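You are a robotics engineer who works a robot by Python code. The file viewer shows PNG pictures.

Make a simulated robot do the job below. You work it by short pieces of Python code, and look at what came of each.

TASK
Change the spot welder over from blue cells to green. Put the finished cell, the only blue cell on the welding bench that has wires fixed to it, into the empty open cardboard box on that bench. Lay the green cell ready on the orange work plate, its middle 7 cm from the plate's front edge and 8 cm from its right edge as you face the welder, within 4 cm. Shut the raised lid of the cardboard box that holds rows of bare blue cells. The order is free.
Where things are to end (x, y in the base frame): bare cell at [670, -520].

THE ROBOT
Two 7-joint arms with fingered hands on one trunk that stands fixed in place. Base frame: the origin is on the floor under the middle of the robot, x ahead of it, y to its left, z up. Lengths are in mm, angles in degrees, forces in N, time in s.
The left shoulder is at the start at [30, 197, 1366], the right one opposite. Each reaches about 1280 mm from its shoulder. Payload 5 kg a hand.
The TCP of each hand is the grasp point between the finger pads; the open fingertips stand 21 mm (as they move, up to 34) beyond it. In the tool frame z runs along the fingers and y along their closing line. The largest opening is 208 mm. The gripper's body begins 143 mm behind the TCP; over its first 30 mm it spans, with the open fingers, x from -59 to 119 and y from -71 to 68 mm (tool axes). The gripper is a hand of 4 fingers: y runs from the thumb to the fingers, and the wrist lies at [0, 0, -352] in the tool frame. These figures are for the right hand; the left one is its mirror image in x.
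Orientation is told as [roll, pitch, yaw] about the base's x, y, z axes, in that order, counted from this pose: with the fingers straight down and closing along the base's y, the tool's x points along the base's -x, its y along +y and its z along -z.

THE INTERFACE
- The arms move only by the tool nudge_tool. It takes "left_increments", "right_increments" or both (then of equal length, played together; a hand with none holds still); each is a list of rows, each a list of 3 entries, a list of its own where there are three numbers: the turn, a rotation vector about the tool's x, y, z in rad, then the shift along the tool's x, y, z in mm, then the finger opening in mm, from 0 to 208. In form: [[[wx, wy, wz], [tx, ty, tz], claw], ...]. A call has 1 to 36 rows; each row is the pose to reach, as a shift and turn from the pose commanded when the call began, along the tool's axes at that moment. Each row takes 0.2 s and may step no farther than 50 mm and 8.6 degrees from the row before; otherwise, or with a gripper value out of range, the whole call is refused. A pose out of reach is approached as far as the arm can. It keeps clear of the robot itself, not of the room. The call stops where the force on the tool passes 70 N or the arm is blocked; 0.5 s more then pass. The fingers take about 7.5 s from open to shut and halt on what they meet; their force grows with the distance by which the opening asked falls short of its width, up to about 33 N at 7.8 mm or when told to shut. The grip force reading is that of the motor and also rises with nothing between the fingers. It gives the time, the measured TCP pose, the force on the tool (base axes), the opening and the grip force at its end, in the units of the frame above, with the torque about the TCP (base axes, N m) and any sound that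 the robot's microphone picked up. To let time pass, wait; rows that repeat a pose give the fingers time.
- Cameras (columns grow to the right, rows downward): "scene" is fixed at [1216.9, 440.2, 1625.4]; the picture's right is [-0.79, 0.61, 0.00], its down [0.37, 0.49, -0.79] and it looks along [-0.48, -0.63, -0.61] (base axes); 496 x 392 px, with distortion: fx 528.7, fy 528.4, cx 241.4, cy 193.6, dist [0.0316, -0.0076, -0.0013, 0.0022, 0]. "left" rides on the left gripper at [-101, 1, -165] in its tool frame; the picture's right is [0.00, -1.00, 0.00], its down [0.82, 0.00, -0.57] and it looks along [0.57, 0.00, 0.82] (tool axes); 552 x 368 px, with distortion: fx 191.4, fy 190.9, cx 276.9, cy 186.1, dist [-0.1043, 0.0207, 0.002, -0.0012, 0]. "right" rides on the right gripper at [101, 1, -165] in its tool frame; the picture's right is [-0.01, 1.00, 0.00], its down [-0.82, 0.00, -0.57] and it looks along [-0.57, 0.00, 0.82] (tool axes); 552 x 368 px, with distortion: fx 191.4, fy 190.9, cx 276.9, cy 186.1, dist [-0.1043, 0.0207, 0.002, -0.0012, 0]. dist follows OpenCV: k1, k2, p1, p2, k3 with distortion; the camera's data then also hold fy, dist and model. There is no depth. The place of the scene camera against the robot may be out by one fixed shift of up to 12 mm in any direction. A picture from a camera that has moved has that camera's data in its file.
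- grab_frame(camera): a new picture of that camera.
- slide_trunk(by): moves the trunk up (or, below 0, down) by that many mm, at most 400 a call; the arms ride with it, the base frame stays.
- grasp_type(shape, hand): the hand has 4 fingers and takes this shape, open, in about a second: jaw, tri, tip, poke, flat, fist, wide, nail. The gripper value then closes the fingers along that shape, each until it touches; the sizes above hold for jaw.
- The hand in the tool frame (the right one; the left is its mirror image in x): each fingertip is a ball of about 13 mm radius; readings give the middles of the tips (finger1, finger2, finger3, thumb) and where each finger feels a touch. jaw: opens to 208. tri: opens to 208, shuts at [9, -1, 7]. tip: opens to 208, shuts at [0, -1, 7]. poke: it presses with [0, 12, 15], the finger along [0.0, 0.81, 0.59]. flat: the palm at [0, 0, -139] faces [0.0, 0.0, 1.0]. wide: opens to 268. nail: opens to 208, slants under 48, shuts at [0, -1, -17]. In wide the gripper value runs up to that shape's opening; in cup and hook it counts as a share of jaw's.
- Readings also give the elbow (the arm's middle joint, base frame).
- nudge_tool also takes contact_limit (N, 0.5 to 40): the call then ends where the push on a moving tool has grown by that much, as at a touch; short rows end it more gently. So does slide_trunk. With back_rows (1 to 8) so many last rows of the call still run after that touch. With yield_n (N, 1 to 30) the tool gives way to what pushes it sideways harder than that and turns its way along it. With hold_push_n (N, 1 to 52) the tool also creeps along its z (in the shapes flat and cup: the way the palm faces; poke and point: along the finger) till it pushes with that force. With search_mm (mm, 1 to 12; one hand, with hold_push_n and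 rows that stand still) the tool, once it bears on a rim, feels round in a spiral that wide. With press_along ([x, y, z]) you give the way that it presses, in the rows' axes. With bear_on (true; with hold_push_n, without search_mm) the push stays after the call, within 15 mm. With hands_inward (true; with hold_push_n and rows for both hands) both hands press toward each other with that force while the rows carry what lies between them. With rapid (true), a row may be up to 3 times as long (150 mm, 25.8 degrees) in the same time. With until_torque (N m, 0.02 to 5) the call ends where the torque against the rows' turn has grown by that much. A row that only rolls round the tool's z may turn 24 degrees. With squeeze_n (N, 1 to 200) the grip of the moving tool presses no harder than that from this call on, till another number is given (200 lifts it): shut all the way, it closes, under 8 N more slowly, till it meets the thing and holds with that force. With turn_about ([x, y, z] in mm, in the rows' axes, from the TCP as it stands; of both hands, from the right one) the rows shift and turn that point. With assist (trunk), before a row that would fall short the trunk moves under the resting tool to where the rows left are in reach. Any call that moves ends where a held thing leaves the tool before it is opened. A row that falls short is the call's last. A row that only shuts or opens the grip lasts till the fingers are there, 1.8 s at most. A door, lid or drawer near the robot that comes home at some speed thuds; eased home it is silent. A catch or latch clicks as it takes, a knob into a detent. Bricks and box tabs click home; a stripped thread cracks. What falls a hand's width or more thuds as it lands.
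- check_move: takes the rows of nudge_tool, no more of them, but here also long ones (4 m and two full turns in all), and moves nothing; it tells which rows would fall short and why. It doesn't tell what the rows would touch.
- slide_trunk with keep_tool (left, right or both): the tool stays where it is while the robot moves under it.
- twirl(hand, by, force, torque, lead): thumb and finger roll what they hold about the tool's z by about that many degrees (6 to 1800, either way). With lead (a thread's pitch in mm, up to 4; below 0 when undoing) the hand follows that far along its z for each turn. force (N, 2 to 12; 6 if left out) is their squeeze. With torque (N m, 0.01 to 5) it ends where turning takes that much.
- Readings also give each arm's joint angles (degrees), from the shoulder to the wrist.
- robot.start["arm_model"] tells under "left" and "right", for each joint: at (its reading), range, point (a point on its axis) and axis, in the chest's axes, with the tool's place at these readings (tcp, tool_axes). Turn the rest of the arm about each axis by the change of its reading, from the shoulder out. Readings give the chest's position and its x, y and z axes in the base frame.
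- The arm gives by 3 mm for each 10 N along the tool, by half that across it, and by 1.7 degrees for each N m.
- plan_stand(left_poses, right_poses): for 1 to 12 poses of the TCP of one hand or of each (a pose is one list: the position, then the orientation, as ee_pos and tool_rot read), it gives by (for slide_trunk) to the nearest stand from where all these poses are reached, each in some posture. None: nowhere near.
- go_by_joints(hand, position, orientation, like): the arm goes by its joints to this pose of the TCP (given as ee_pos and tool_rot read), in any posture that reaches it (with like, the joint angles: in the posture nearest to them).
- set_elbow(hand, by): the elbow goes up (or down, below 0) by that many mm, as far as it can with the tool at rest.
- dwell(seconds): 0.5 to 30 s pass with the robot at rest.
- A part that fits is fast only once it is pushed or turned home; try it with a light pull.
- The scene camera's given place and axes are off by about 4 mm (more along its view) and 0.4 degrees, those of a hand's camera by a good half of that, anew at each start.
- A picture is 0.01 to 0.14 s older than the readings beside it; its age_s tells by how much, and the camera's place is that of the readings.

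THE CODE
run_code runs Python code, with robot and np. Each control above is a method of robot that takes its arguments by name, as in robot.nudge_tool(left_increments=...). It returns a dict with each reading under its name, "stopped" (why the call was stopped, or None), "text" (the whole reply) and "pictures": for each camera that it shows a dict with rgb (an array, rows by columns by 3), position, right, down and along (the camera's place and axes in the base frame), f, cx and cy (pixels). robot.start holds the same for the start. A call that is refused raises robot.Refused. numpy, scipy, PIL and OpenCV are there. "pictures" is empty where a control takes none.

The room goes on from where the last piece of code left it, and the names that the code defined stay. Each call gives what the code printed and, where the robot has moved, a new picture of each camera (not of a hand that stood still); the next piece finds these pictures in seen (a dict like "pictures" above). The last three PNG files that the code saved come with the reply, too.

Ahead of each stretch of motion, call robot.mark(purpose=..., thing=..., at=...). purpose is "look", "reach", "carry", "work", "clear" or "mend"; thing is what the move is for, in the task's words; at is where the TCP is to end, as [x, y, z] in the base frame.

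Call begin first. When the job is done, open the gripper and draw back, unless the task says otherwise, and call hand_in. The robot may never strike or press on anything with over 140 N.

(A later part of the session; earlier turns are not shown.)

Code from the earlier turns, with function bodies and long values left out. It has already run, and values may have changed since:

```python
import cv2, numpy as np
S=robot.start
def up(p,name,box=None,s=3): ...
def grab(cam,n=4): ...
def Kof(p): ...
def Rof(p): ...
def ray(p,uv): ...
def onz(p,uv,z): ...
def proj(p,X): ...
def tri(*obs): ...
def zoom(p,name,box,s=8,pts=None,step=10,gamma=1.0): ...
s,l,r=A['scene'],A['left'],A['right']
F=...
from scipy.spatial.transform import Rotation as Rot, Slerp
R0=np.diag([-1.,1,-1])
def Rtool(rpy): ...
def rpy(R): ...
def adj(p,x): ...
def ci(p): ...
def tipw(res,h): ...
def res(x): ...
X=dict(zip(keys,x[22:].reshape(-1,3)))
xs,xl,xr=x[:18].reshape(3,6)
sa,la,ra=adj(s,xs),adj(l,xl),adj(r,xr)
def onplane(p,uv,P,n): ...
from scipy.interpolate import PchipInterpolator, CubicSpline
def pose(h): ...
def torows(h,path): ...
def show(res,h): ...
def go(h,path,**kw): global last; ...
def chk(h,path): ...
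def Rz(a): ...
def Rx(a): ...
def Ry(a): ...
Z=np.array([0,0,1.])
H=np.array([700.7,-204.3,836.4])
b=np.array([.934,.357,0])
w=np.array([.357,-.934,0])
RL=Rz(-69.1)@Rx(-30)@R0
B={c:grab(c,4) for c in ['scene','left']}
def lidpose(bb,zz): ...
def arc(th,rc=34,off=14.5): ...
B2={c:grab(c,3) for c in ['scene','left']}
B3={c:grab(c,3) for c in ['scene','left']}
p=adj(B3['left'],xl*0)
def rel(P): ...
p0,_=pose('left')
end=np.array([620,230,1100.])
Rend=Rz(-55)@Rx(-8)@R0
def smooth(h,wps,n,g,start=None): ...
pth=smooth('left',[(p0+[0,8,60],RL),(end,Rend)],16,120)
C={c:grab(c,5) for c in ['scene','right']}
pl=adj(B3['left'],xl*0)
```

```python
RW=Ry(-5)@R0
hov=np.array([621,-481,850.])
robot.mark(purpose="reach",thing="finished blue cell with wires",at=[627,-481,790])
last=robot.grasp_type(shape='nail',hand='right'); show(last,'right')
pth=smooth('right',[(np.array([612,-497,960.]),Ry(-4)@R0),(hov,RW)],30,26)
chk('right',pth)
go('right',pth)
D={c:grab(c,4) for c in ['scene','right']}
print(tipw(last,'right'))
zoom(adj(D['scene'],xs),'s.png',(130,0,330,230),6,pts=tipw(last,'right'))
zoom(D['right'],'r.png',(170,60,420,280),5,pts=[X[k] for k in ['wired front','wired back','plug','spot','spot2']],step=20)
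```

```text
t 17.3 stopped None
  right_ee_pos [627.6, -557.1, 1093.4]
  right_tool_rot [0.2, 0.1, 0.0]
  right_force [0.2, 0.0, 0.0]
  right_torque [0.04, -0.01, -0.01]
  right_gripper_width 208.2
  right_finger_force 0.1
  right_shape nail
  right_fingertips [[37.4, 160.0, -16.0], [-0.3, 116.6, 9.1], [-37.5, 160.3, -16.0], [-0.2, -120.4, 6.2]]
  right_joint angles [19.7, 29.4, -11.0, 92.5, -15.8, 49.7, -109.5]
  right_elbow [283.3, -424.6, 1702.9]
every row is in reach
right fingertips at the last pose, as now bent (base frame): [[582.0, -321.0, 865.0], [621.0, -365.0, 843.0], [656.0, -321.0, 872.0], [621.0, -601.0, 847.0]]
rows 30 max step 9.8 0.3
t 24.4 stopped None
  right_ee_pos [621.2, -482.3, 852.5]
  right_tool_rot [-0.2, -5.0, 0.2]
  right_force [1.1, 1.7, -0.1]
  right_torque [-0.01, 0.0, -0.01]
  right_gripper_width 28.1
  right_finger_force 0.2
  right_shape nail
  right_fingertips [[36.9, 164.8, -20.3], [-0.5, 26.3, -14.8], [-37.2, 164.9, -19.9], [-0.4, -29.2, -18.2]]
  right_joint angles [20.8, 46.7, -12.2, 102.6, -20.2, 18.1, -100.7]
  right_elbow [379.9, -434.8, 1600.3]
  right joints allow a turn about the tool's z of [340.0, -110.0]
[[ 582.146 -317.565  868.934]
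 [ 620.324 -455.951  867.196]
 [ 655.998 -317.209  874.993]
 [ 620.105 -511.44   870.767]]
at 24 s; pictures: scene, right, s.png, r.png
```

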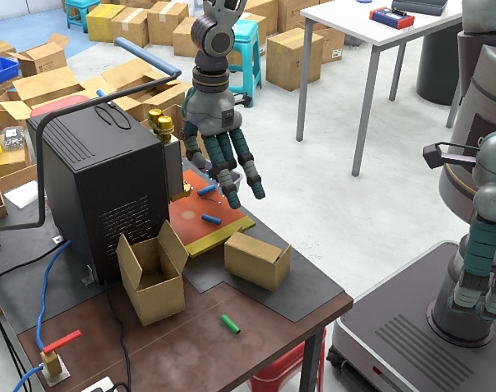

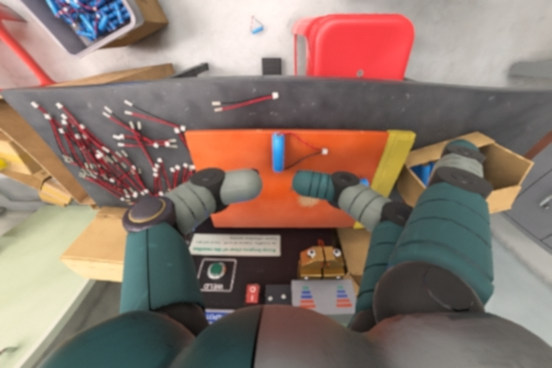

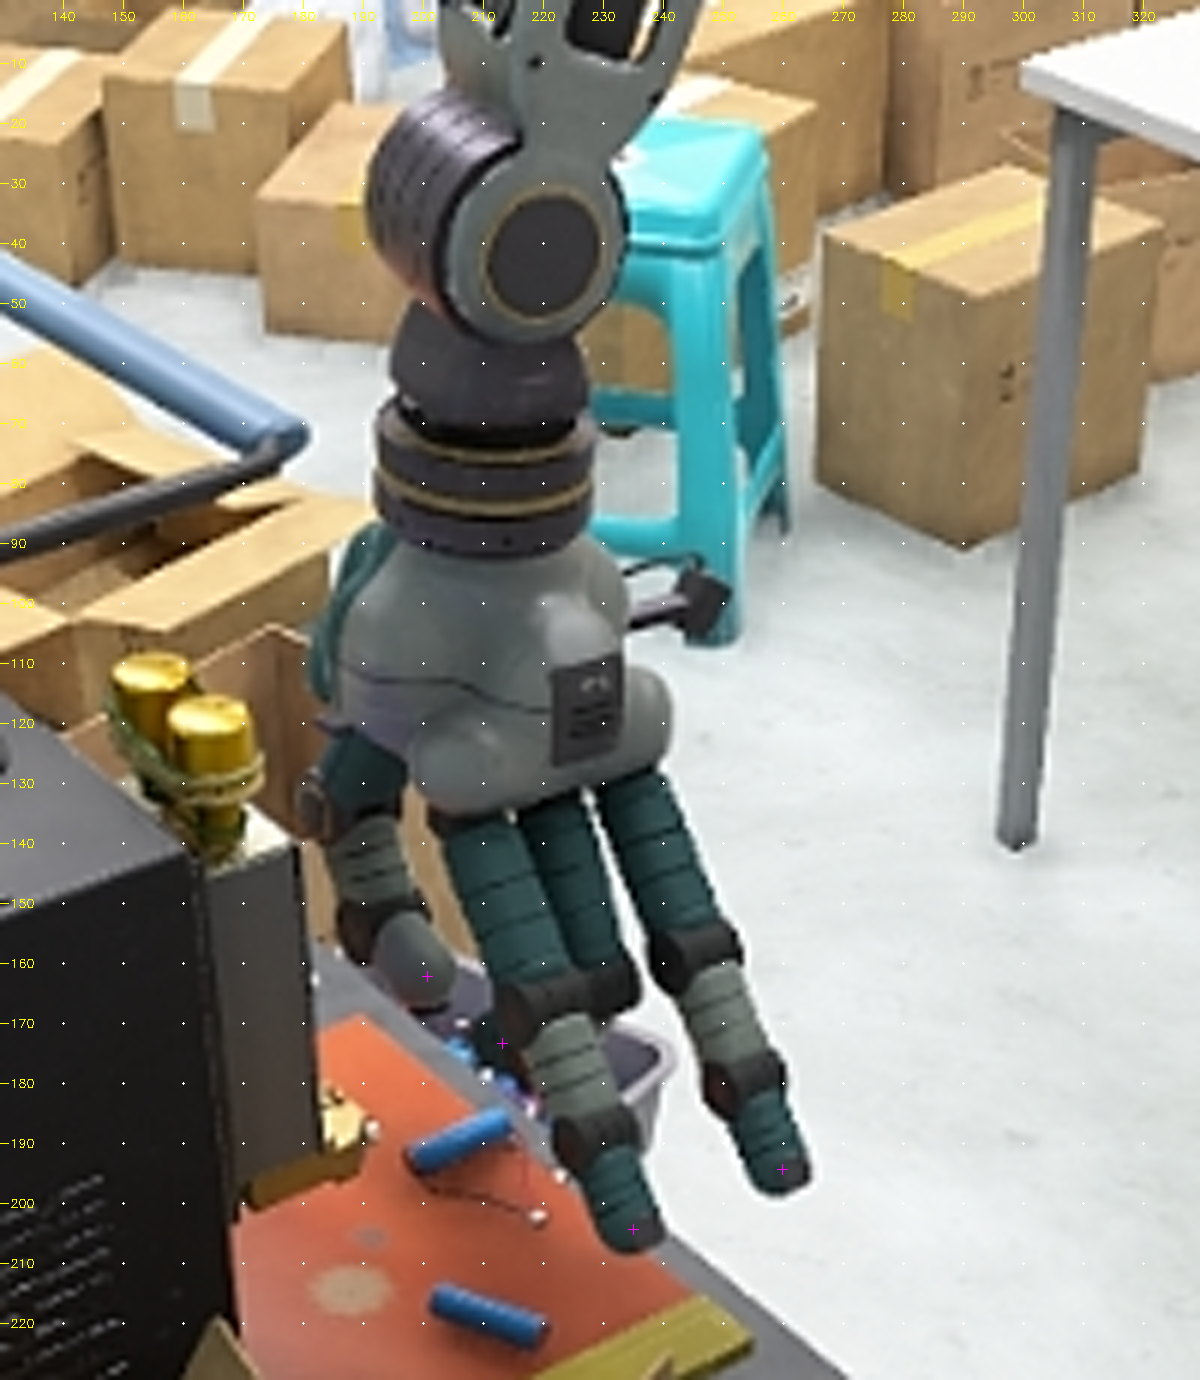

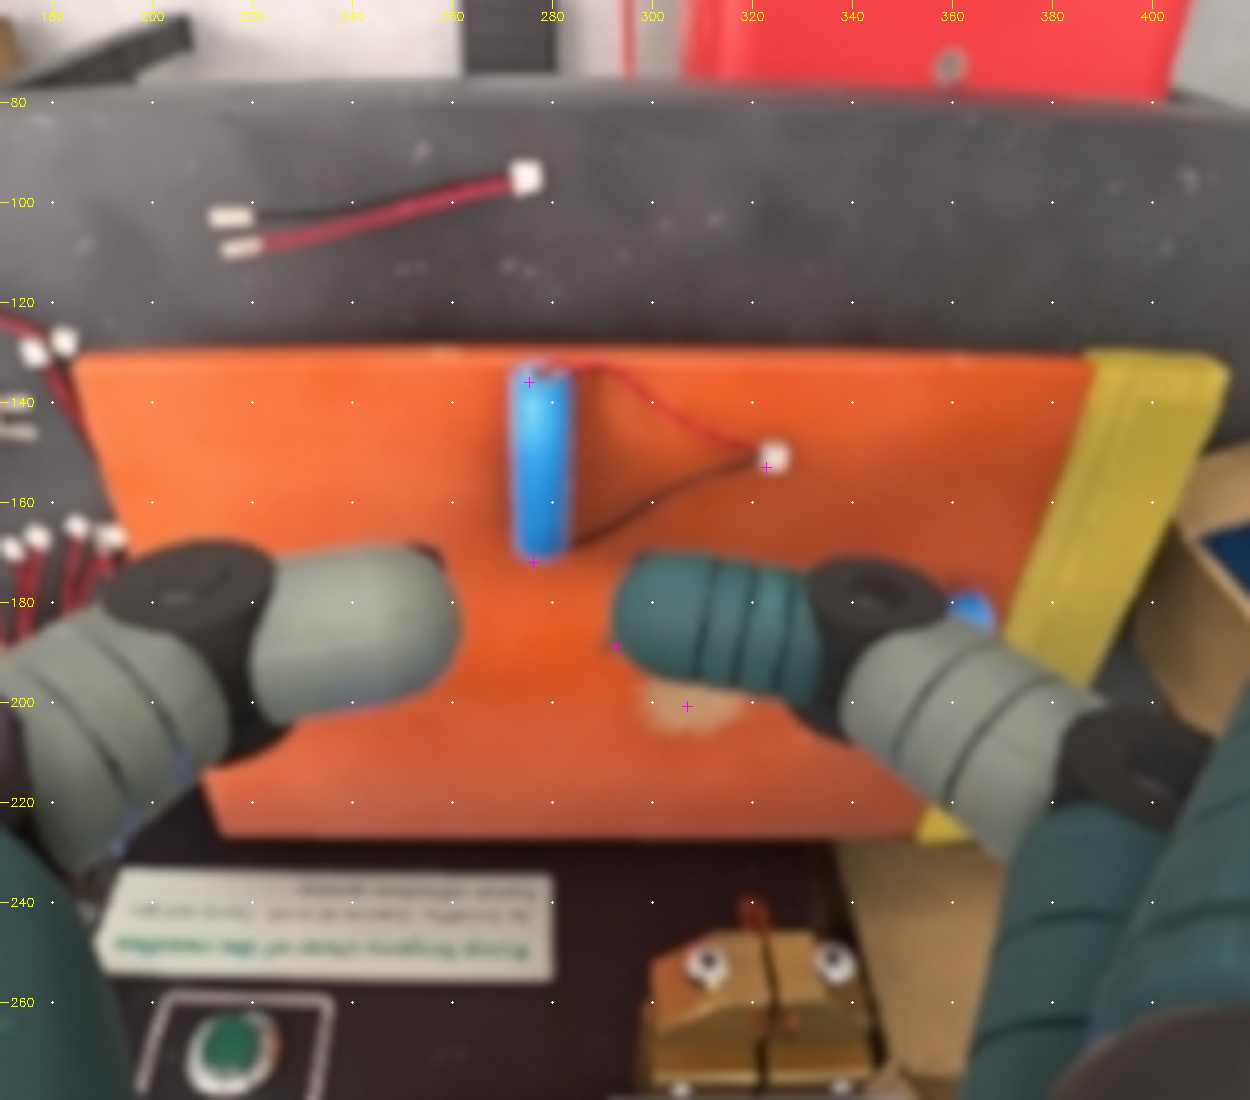

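```python
def totool(p,uv,xx,T,R): return (onplane(p,uv,T+R[:,0]*xx,R[:,0])-T)@R
T,R=pose('right'); p=D['right']
for nm,uv,xx in [('dip',(344,179),14),('pip',(398,213),16),('th ip',(207,177),16),('th mp',(146,210),18)]: print(nm,totool(p,uv,xx,T,R))
T1=np.array([703.9,-202.9,959.1]);R1=Rtool([-30,-.1,-69])
for nm,uv,xx in [('L dip',(164,135),-51),('L pip',(113,168),-53),('L th ip',(372,175),-16),('L th mp',(430,213),-18)]: print(nm,totool(B['left'],uv,xx,T1,R1))
T1=np.array(S['left_ee_pos']);R1=Rtool(S['left_tool_rot'])
for nm,uv,xx in [('L0 dip',(135,139),-51),('L0 pip',(103,169),-53),('L0 mcp',(90,297),-55),('L0 th ip',(408,176),-16),('L0 th mp',(423,213),-18)]: print(nm,totool(l,uv,xx,T1,R1))
for k,uv in [('plug',(324.3,151)),('wirepl',(274.6,95)),('plate FR',(184.3,131.3)),('plate FL yellow',(415.8,134)),('wired mid',(277.6,152.5))]:
    o_=[(adj(q,{0:xs,1:xl,2:xr}[ci(q)]),u) for q,u in F[k]]
    print(k,tri((p,uv),*o_),tri((p,uv),o_[1]),onz(p,uv,X[k][2]))
for z in (800,803): print(onz(p,(277.8,133.5),z),onz(p,(277.5,169.5),z),onz(p,(271.5,152),z),onz(p,(283.8,152),z))
print(proj(p,tipw(last,'right')))
```

```text
dip [ 14.     58.425 -30.241]
pip [ 16.     82.13  -74.821]
th ip [ 16.    -56.799 -29.099]
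th mp [ 18.    -85.461 -72.886]
L dip [-51.     92.51  -19.807]
L pip [-53.     93.399 -77.364]
L th ip [-16.    -84.373 -22.946]
L th mp [ -18.    -104.608  -75.308]
L0 dip [-51.    114.132 -27.063]
L0 pip [-53.     99.542 -78.845]
L0 mcp [ -55.      47.812 -147.279]
L0 th ip [ -16.    -119.359  -24.782]
L0 th mp [-18.    -99.259 -76.383]
plug (array([ 626.008, -422.944,  799.038]), [2.1, 1.6, 0.5, 1.0]) (array([ 624.904, -422.284,  799.027]), [0.9, 0.9]) [ 623.96  -421.835  799.416]
wirepl (array([ 570.202, -485.234,  755.454]), [2.4, 0.9, 0.8, 0.8]) (array([ 569.813, -484.267,  756.263]), [1.5, 1.5]) [ 568.994 -483.241  754.86 ]
plate FR (array([ 601.826, -597.051,  793.813]), [5.0, 2.8, 2.0, 0.5]) (array([ 601.094, -595.023,  794.201]), [3.5, 3.5]) [ 598.217 -590.878  795.461]
plate FL yellow (array([ 599.986, -309.514,  796.257]), [0.8, 0.6, 0.4, 0.6]) (array([ 599.392, -309.331,  796.204]), [0.2, 0.2]) [ 599.391 -308.933  795.867]
wired mid (array([ 626.34 , -481.387,  803.293]), [2.6, 0.9, 1.0, 1.1]) (array([ 626.019, -480.886,  802.577]), [1.8, 1.8]) [ 623.75  -479.617  804.004]
[ 600.828 -479.371  800.   ] [ 651.685 -479.746  800.   ] [ 625.337 -487.119  800.   ] [ 625.345 -471.979  800.   ]
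[ 599.468 -479.379  803.   ] [ 649.587 -479.748  803.   ] [ 623.621 -487.015  803.   ] [ 623.629 -472.094  803.   ]
[[459.789 151.677]
 [302.822 183.121]
 [425.44  213.139]
 [243.388 185.401]]
at 24 s; pictures: none, as the robot has not moved
```

```python
from scipy.optimize import minimize, differential_evolution
EC=np.array([901.6,-291.7,0]); eu=np.array([.989,-.15,0]); ev=np.array([.15,.989,0])
def E(u,v,z): return EC+u*eu+v*ev+z*Z
def quad(a,b_,c,st=3.):
    n1=int(np.linalg.norm(b_-a)/st)+2;n2=int(np.linalg.norm(c-a)/(st*2.5))+2
    return np.array([a+(b_-a)*i+(c-a)*j for i in np.linspace(0,1,n1) for j in np.linspace(0,1,n2)])
def boxpts():
    hu,hv=43,61.5
    return np.concatenate([quad(E(-hu,-hv,858),E(-hu,hv,858),E(-hu,-hv,790)),quad(E(hu,-hv,858),E(hu,hv,858),E(hu,-hv,790)),
     quad(E(-hu,hv,858),E(hu,hv,858),E(-hu,hv,790)),quad(E(-hu,-hv,858),E(hu,-hv,858),E(-hu,-hv,790)),
     quad(E(-67,-61,900),E(-67,61,900),E(-43,-61,858)),quad(E(25.5,-61,905),E(25.5,61,905),E(43,-61,858))])
BP=boxpts()
def caps(shape):
    if shape=='nail': f=[(0,23,-15),(0,55,-30),(0,80,-74),(0,48,-148)]; t=[(0,-26,-18),(0,-54,-29),(0,-83,-73),(0,-48,-148)]
    else: f=[(0,23,8),(0,44,-20),(0,72,-68),(0,48,-148)]; t=[(0,-25,6),(0,-42,-20),(0,-74,-66),(0,-48,-148)]
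    c=[]
    for ch,rr in [(f,(14,15.5,17.5)),(t,(15.5,17,20))]+[([(xx,165,-20),(xx,141,-46),(xx,105,-86),(xx,48,-148)],(14,15.5,17.5)) for xx in (37,-37)]:
        c+=[(np.array(ch[i],float),np.array(ch[i+1],float),rr[i]) for i in range(3)]
    return c
def segd(P,a,b_):
    d=b_-a; t=np.clip((P-a)@d/(d@d),0,1); return np.linalg.norm(P-a-t[:,None]*d,axis=1).min()
def clear(T,R,c): 
    P=(BP-T)@R; return np.array([segd(P,a,b_)-r_ for a,b_,r_ in c])
def Rof3(x): return Rz(-8.6)@Ry(x[1])@Rx(x[0])@Rz(x[2])@R0
for shape,al,off in [('nail',5,0),('tip',5,0),('tip',30,10)]:
    zc=-15 if shape=='nail' else 8
    Rg=Ry(-al)@R0
    ax=Rg.T@np.array([1.,0,0]); dn=Rg.T@-Z
    cc=np.array([0,0,zc])+5.7*dn+off*ax
    c=caps(shape)+[(cc-22*ax,cc+22*ax,8),(cc+[0,50,0]+3*dn,cc+[0,58,0]+3*dn,5)]
    best=None
    for y0 in (-25,0,25):
        def TT(x): return E(x[3],x[4],x[5])
        def f(x): return (TT(x)+Rof3(x)@cc)[2]-25*abs((Rof3(x)@ax)[2])*.5+.002*(x[:3]**2).sum()
        def con(x):
            T,R=TT(x),Rof3(x)
            return np.r_[clear(T,R,c)-3,(T+R@[0,0,-352])[1]+320,(T+R@[0,-75,-160])[1]+372,(T+R@[0,-98,-73])[1]+380]
        o=minimize(f,[0,0,y0,-5,-5,865],constraints={'type':'ineq','fun':con},method='SLSQP',bounds=[(-30,30),(-30,15),(-60,60),(-30,30),(-30,30),(790,900)],options={'eps':.05,'maxiter':150})
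        T,R=TT(o.x),Rof3(o.x)
        print(shape,al,off,o.x.round(1),'cell z',(T+R@cc)[2].round(),'low end',((T+R@cc)[2]-25*abs((R@ax)[2])).round(),con(o.x).min().round(1))
```

```text
nail 5 0 [-18.6 -15.5 -20.3  -2.9 -21.6 843. ] cell z 851.0 low end 844.0 -0.0
nail 5 0 [  6.4  12.9   3.4 -14.5  20.2 848.2] cell z 857.0 low end 850.0 -0.0
nail 5 0 [ -9.    8.6  11.4 -16.1  -3.5 852.5] cell z 862.0 low end 855.0 -0.0
tip 5 0 [ -2.2  -1.7 -16.5 -11.1  -1.6 841.7] cell z 828.0 low end 827.0 0.0
tip 5 0 [ -6.3 -13.8 -20.2  -1.9  -3.2 840.7] cell z 827.0 low end 823.0 -0.0
tip 5 0 [-13.8  -0.6  16.1 -11.  -13.  845.1] cell z 832.0 low end 828.0 -0.0
tip 30 10 [ -3.6   6.1 -14.  -17.2  -3.9 843. ] cell z 825.0 low end 810.0 -0.0
tip 30 10 [ -2.    3.9 -14.4 -15.2  -2.2 842.5] cell z 824.0 low end 811.0 -0.0
tip 30 10 [ 19.9   5.8 -60.  -30.   30.  792.9] cell z 774.0 low end 755.0 -60.7
at 24 s; pictures: none, as the robot has not moved
```

```python
robot.mark(purpose="reach",thing="finished blue cell with wires",at=[625,-479,816])
last=robot.grasp_type(shape='tip',hand='right'); show(last,'right')
pth=smooth('right',[(np.array([622.5,-479,838.]),RW)],33,23)
go('right',pth)
D2={c:grab(c,4) for c in ['scene','right']}
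print(tipw(last,'right'))
zoom(adj(D2['scene'],xs),'s.png',(160,110,280,230),9,pts=tipw(last,'right'))
zoom(D2['right'],'r.png',(140,90,420,250),5,pts=[[600,-479.5,802.5],[650,-479.8,802.5]],step=20)
```

```text
t 25.3 stopped None
  right_ee_pos [621.2, -482.4, 852.2]
  right_tool_rot [-0.1, -4.9, 0.2]
  right_force [-1.0, -0.5, -0.6]
  right_torque [0.03, 0.0, 0.01]
  right_gripper_width 195.5
  right_finger_force 0.1
  right_shape tip
  right_fingertips [[36.9, 164.8, -20.3], [0.8, 114.6, 9.0], [-37.2, 164.9, -19.9], [-0.3, -114.0, 7.6]]
  right_joint angles [20.8, 46.7, -12.2, 102.5, -20.2, 18.1, -100.7]
  right_elbow [379.9, -434.8, 1600.3]
t 35.2 stopped None
  right_ee_pos [622.1, -477.6, 838.4]
  right_tool_rot [0.0, -4.9, -0.3]
  right_force [-0.2, 0.0, 0.0]
  right_torque [0.02, 0.0, -0.01]
  right_gripper_width 23.1
  right_finger_force 0.1
  right_shape tip
  right_fingertips [[36.2, 161.8, -17.3], [-0.4, 24.1, 8.6], [-37.2, 162.8, -16.8], [0.1, -27.6, 4.2]]
  right_joint angles [20.7, 48.2, -12.4, 101.9, -20.2, 17.3, -99.9]
  right_elbow [385.4, -430.1, 1586.8]
  right joints allow a turn about the tool's z of [340.0, -110.0]
[[ 585.402 -315.606  852.545]
 [ 623.359 -453.506  829.866]
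 [ 658.581 -314.989  858.316]
 [ 622.215 -505.201  834.207]]
at 35 s; pictures: scene, right, s.png, r.png
```

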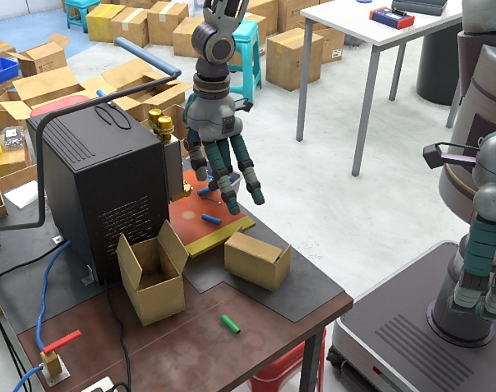

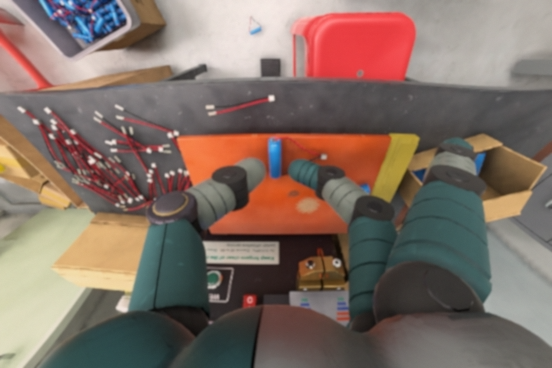

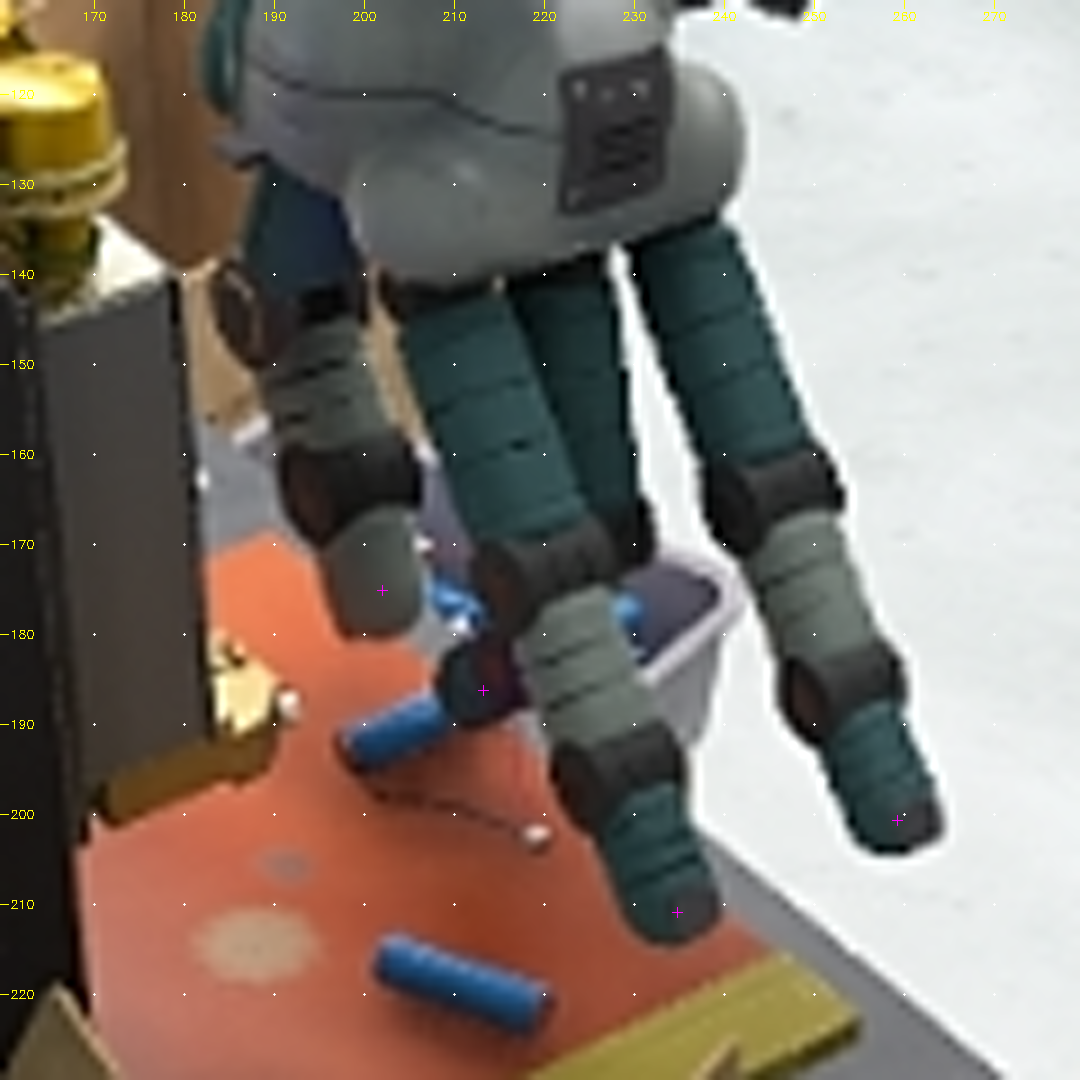

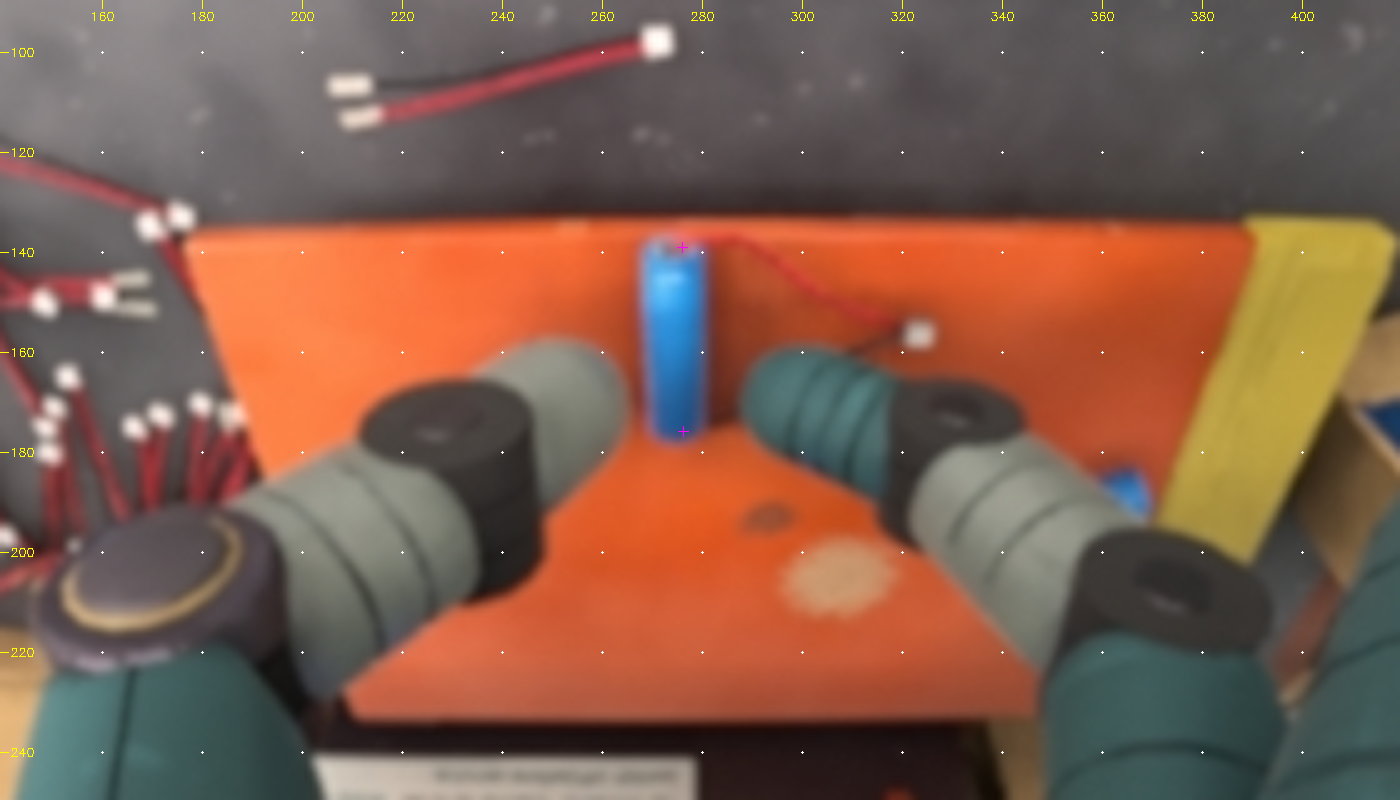

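```python
T,R=pose('right'); p=D2['right']
for nm,uv,xx in [('dip',(331,172.5),14),('pip',(374,208),16),('th ip',(228,174),16),('th mp',(171,206),18)]: print(nm,totool(p,uv,xx,T,R))
RW2=Rx(2)@RW
tg=np.array([624.5,-479.8,0])
pth=[(tg+z*Z,RW2,23) for z in (833,828,824,821,819,817.5,816,814.5,813,811.5)]
go('right',pth,contact_limit=2.5)
D3=grab('right',3)
print(tipw(last,'right'))
zoom(D3,'r.png',(210,120,350,220),9)
```

```text
dip [ 14.     47.001 -18.978]
pip [ 16.     64.773 -69.331]
th ip [ 16.    -43.236 -24.236]
th mp [ 18.    -73.004 -68.789]
t 37.1 stopped stopped in row 7 (right hand): the force on the tool changed by as much as was asked; the commanded pose now lies on the row's line, as far along as the tool got
  right_ee_pos [625.3, -480.8, 819.4]
  right_tool_rot [2.0, -5.0, 0.1]
  right_force [0.0, 0.1, 0.2]
  right_torque [-0.01, -0.01, -0.02]
  right_gripper_width 22.9
  right_finger_force 0.0
  right_shape tip
  right_fingertips [[36.2, 161.8, -17.3], [-0.4, 24.1, 8.6], [-37.2, 162.8, -16.8], [0.1, -27.6, 4.2]]
  right_joint angles [24.2, 50.1, -10.0, 99.5, -17.5, 17.9, -104.7]
  right_elbow [387.3, -450.3, 1567.6]
  right joints allow a turn about the tool's z of [340.0, -100.0]
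  stopped in row 7 (right hand) the force on the tool changed by as much as was asked; the commanded pose now lies on the row's line, as far along as the tool got
[[ 586.958 -319.769  839.094]
 [ 626.332 -456.413  811.711]
 [ 660.117 -318.624  845.028]
 [ 625.698 -508.236  814.25 ]]
at 37 s; pictures: scene, right, r.png
```

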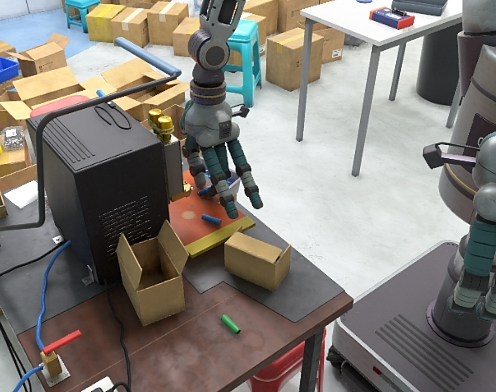

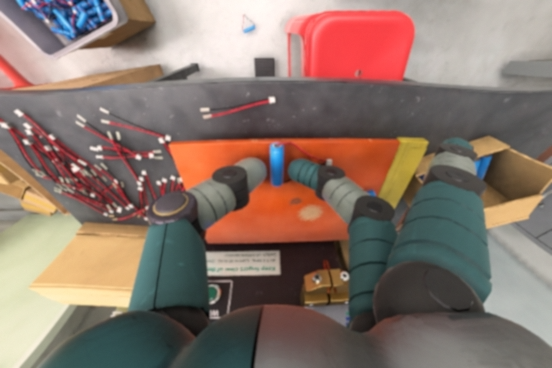

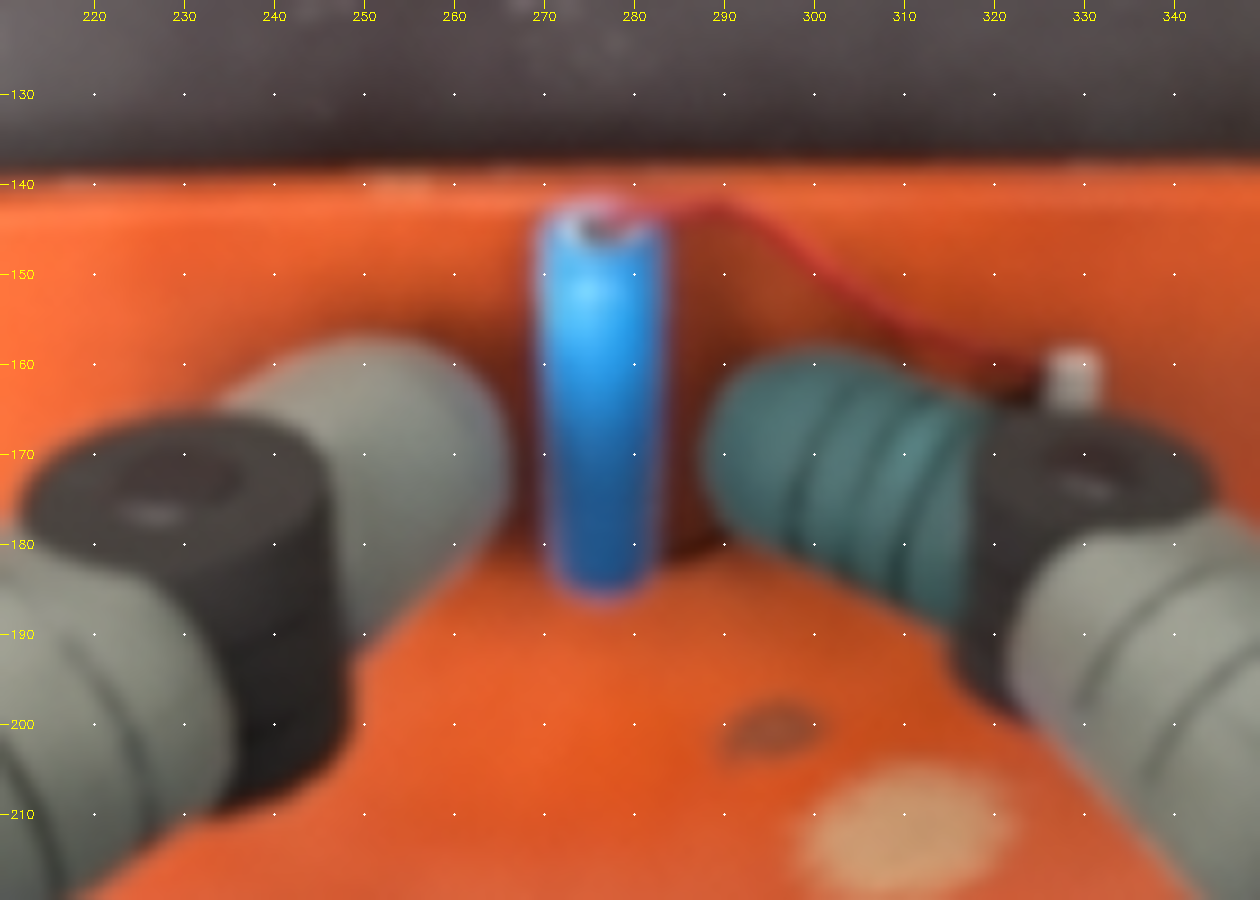

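```python
def still(h,gs,**kw):
    global last
    last=robot.nudge_tool(**{h+'_increments':[[[0,0,0],[0,0,0],g] for g in gs]},**kw); show(last,h)
still('right',[23,23,23,0,0],hold_push_n=2,squeeze_n=6)
D4=grab('right',3)
print(tipw(last,'right'))
zoom(D4,'r.png',(210,120,350,220),9)
```

```text
t 39.4 stopped None
  right_ee_pos [624.0, -481.4, 821.0]
  right_tool_rot [2.0, -5.0, 0.1]
  right_force [-1.0, 0.8, 5.9]
  right_mean force [0.18, -0.25, 3.06]
  right_torque [-0.02, 0.02, 0.01]
  right_gripper_width 2.7
  right_finger_force 5.6
  right_shape tip
  right_fingertips [[36.9, 148.7, -7.0], [-0.2, 10.4, 8.4], [-36.9, 148.8, -6.9], [-0.3, -17.3, 4.0]]
  right_touch [None, [0.3, 2.3, 15.1], None, [1.4, -8.2, 14.9]]
  right_joint angles [24.2, 50.0, -9.9, 99.7, -17.5, 17.9, -104.6]
  right_elbow [384.9, -450.2, 1568.5]
  right joints allow a turn about the tool's z of [340.0, -100.0]
[[ 585.92  -333.101  829.923]
 [ 624.881 -470.712  813.016]
 [ 659.447 -332.869  836.259]
 [ 624.73  -498.549  816.442]]
at 39 s; pictures: scene, right, r.png
```

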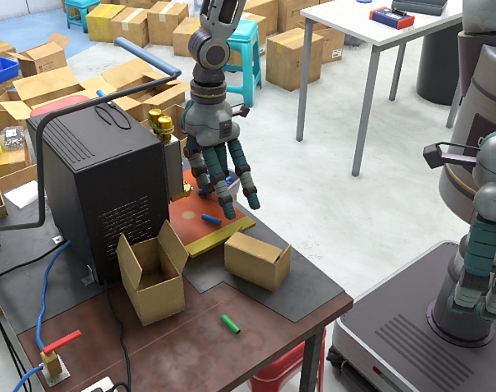

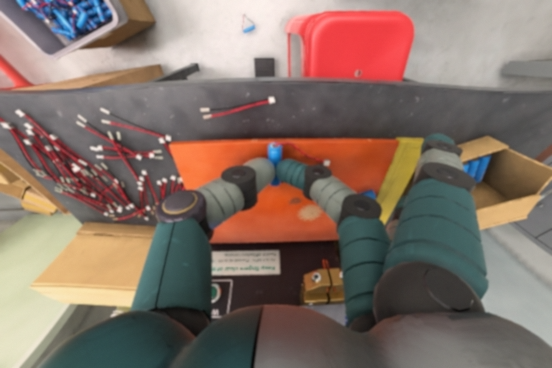

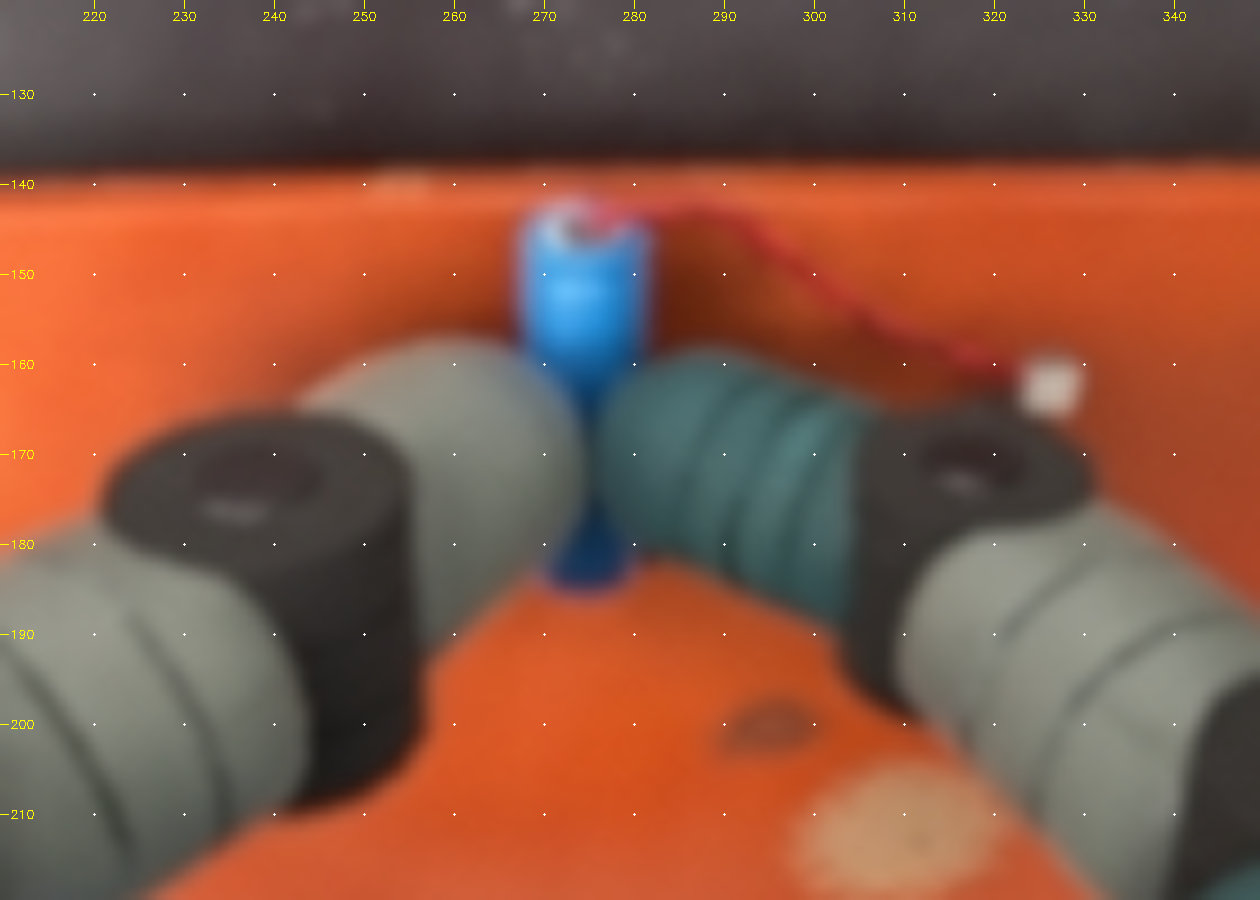

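```python
robot.mark(purpose="mend",thing="finished blue cell with wires",at=[623,-481,815])
T,R=pose('right')
go('right',[(T+[-.7,.3,1.0],RW2,21),(T+[-1,.3,1.0],RW2,21)])
still('right',[21]*8,hold_push_n=4)
D5=grab('right',3); Ds=grab('scene',3)
print(tipw(last,'right'))
zoom(D5,'r.png',(210,120,350,220),9)
zoom(adj(Ds,xs),'s.png',(180,160,240,220),16,pts=tipw(last,'right'))
```

```text
t 40.3 stopped None
  right_ee_pos [621.6, -479.6, 819.7]
  right_tool_rot [2.0, -5.0, 0.1]
  right_force [-0.6, -0.4, 0.0]
  right_torque [0.02, 0.01, -0.01]
  right_gripper_width 14.4
  right_finger_force 0.1
  right_shape tip
  right_fingertips [[36.8, 151.0, -8.6], [-0.7, 16.6, 7.6], [-36.7, 150.8, -8.1], [-0.3, -23.0, 4.7]]
  right_joint angles [24.1, 49.9, -10.0, 99.9, -17.5, 17.7, -104.5]
  right_elbow [384.9, -450.2, 1568.5]
  right joints allow a turn about the tool's z of [340.0, -100.0]
t 42.4 stopped None
  right_ee_pos [622.4, -481.8, 819.1]
  right_tool_rot [1.9, -5.0, -0.1]
  right_force [-1.1, -0.5, 4.7]
  right_mean force [-0.26, -0.63, 3.79]
  right_torque [-0.19, 0.06, -0.03]
  right_gripper_width 20.1
  right_finger_force 0.0
  right_shape tip
  right_fingertips [[37.2, 163.5, -17.8], [0.4, 22.5, 8.8], [-37.0, 162.7, -18.1], [-0.7, -25.9, 6.8]]
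  right_touch [None, None, None, [8.7, -29.0, 24.3]]
  right_joint angles [23.9, 50.1, -10.3, 99.7, -17.6, 17.7, -104.3]
  right_elbow [385.7, -447.1, 1567.7]
  right joints allow a turn about the tool's z of [340.0, -100.0]
[[ 583.603 -318.912  838.981]
 [ 622.743 -459.021  811.047]
 [ 657.495 -319.851  845.72 ]
 [ 623.72  -507.463  811.535]]
at 42 s; pictures: scene, right, r.png, s.png
```

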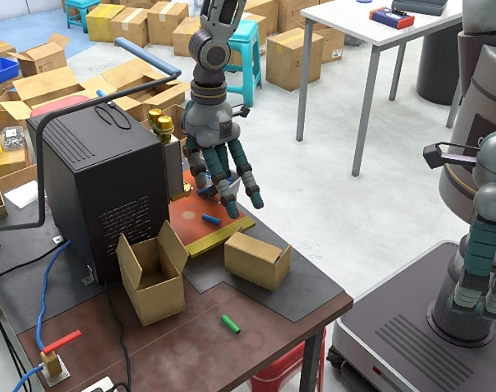

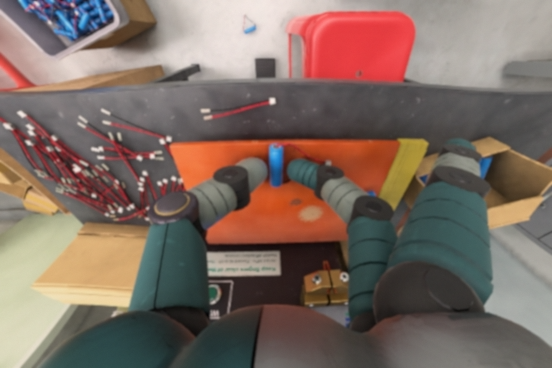

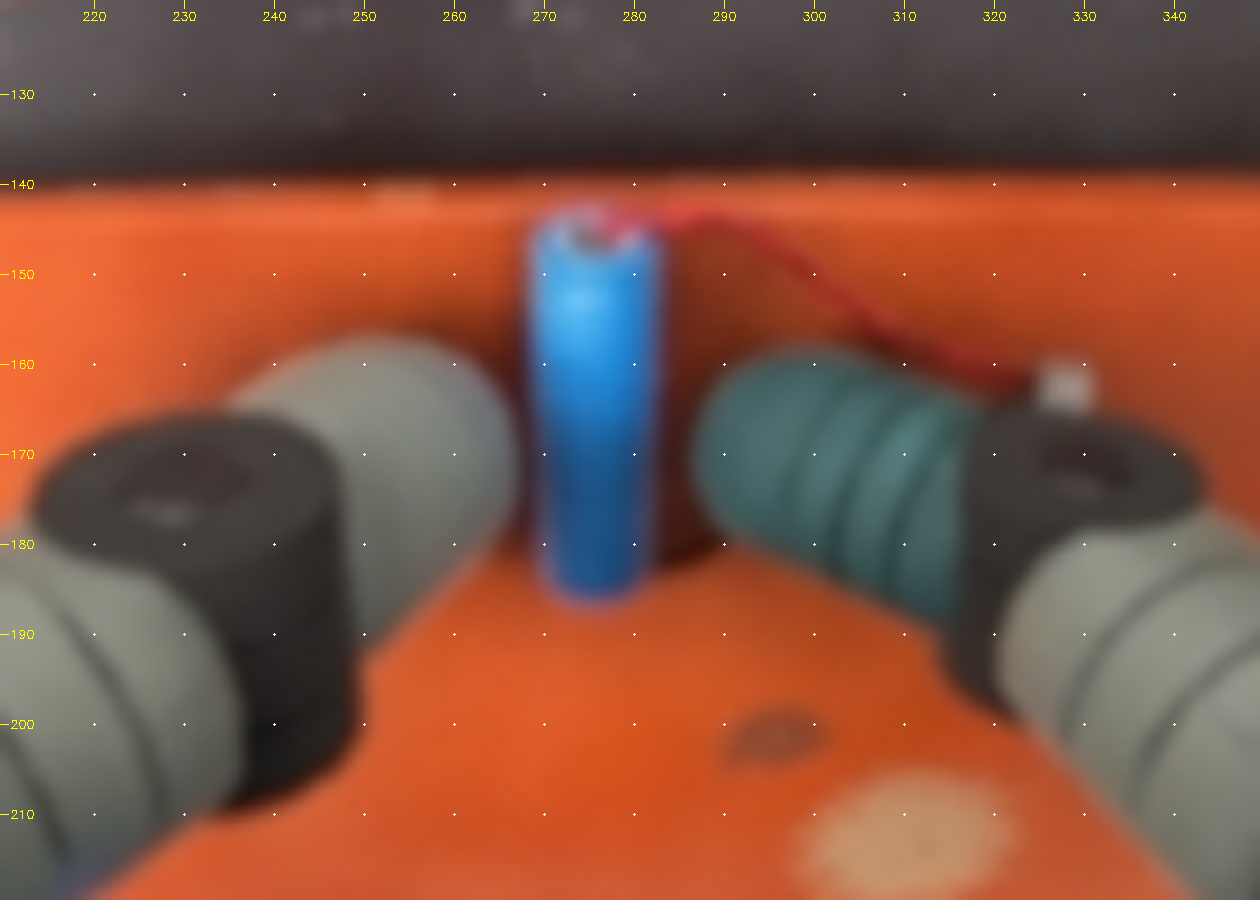

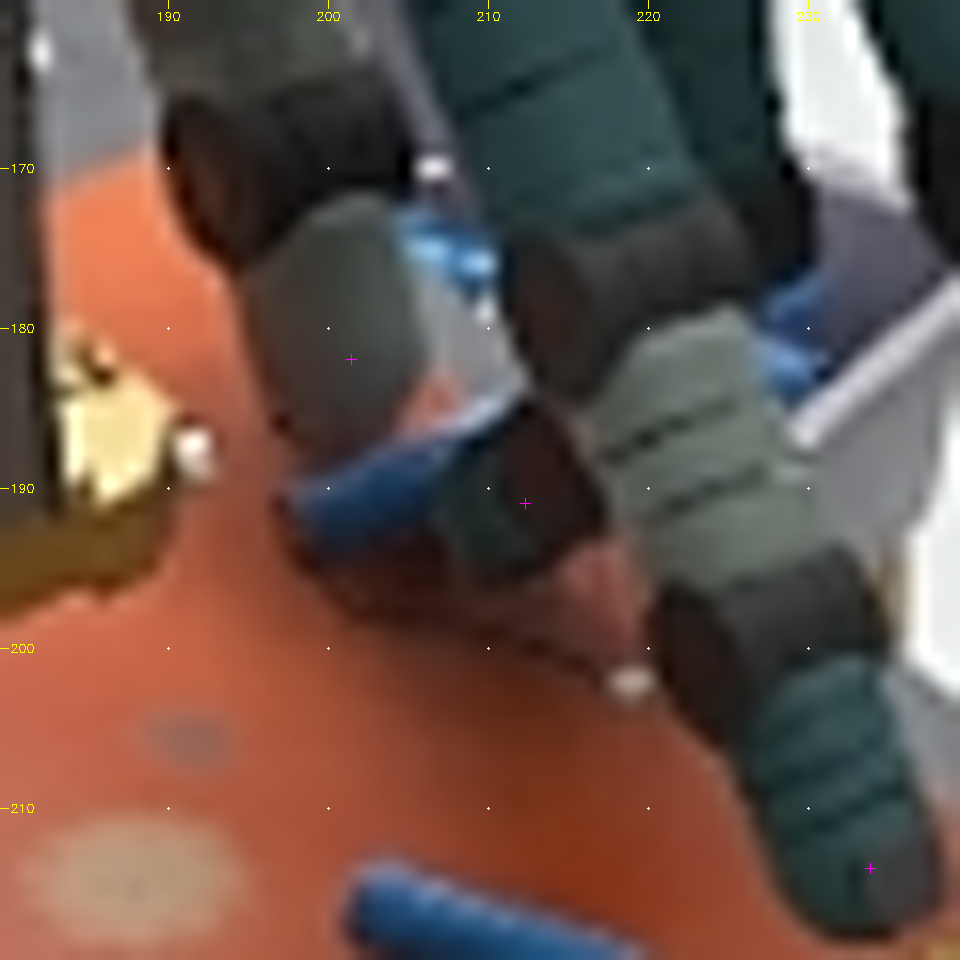

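```python
tg=np.array([624.5,-480.8,0])
go('right',[(tg+[-1,-.3,820],Rx(1)@Ry(-2.5)@R0,21),(tg+819*Z,R0,21)])
still('right',[21]*5,hold_push_n=3)
still('right',[0,0],squeeze_n=4)
D6=grab('right',3)
print(tipw(last,'right'))
zoom(D6,'r.png',(210,120,350,220),9)
```

```text
t 43.3 stopped None
  right_ee_pos [624.3, -479.2, 818.3]
  right_tool_rot [0.1, 0.2, -0.5]
  right_force [0.6, 0.4, 2.6]
  right_torque [-0.14, -0.01, 0.0]
  right_gripper_width 18.5
  right_finger_force 0.0
  right_shape tip
  right_fingertips [[37.4, 161.3, -15.4], [0.4, 22.5, 8.8], [-36.4, 161.9, -17.4], [-0.4, -27.3, 7.1]]
  right_touch [None, None, None, [-4.5, -30.1, 24.7]]
  right_joint angles [19.7, 52.4, -13.2, 95.6, -17.6, 24.5, -101.0]
  right_elbow [410.4, -423.0, 1558.1]
  right joints allow a turn about the tool's z of [340.0, -100.0]
t 44.4 stopped None
  right_ee_pos [626.4, -479.2, 817.3]
  right_tool_rot [0.0, 0.1, -0.4]
  right_force [0.2, -0.6, 2.9]
  right_mean force [0.05, -0.27, 1.35]
  right_torque [-0.08, 0.02, -0.05]
  right_gripper_width 20.8
  right_finger_force 0.0
  right_shape tip
  right_fingertips [[37.4, 161.3, -15.4], [0.4, 22.5, 8.8], [-36.4, 161.8, -16.8], [-0.1, -26.2, 6.3]]
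  right_touch [None, None, None, [-0.9, -28.5, 24.9]]
  right_joint angles [19.6, 52.5, -13.4, 95.6, -17.7, 24.2, -100.9]
  right_elbow [411.2, -423.9, 1557.4]
  right joints allow a turn about the tool's z of [340.0, -100.0]
t 45.8 stopped None
  right_ee_pos [625.4, -477.7, 817.5]
  right_tool_rot [0.0, 0.0, -0.4]
  right_force [-0.2, -1.1, 3.7]
  right_mean force [0.26, -0.48, 2.86]
  right_torque [-0.06, -0.01, -0.01]
  right_gripper_width 7.7
  right_finger_force 3.7
  right_shape tip
  right_fingertips [[37.7, 152.8, -8.7], [0.1, 14.1, 7.9], [-36.4, 152.3, -8.8], [-0.2, -19.8, 4.6]]
  right_touch [None, [-0.1, 4.5, 12.9], None, [0.4, -15.4, 18.0]]
  right_joint angles [19.6, 52.5, -13.4, 95.7, -17.7, 24.1, -100.9]
  right_elbow [411.2, -423.9, 1557.4]
  right joints allow a turn about the tool's z of [340.0, -100.0]
[[ 588.768 -324.641  826.2  ]
 [ 625.398 -463.6    809.6  ]
 [ 662.862 -325.658  826.3  ]
 [ 625.462 -497.501  812.9  ]]
at 46 s; pictures: scene, right, r.png
```

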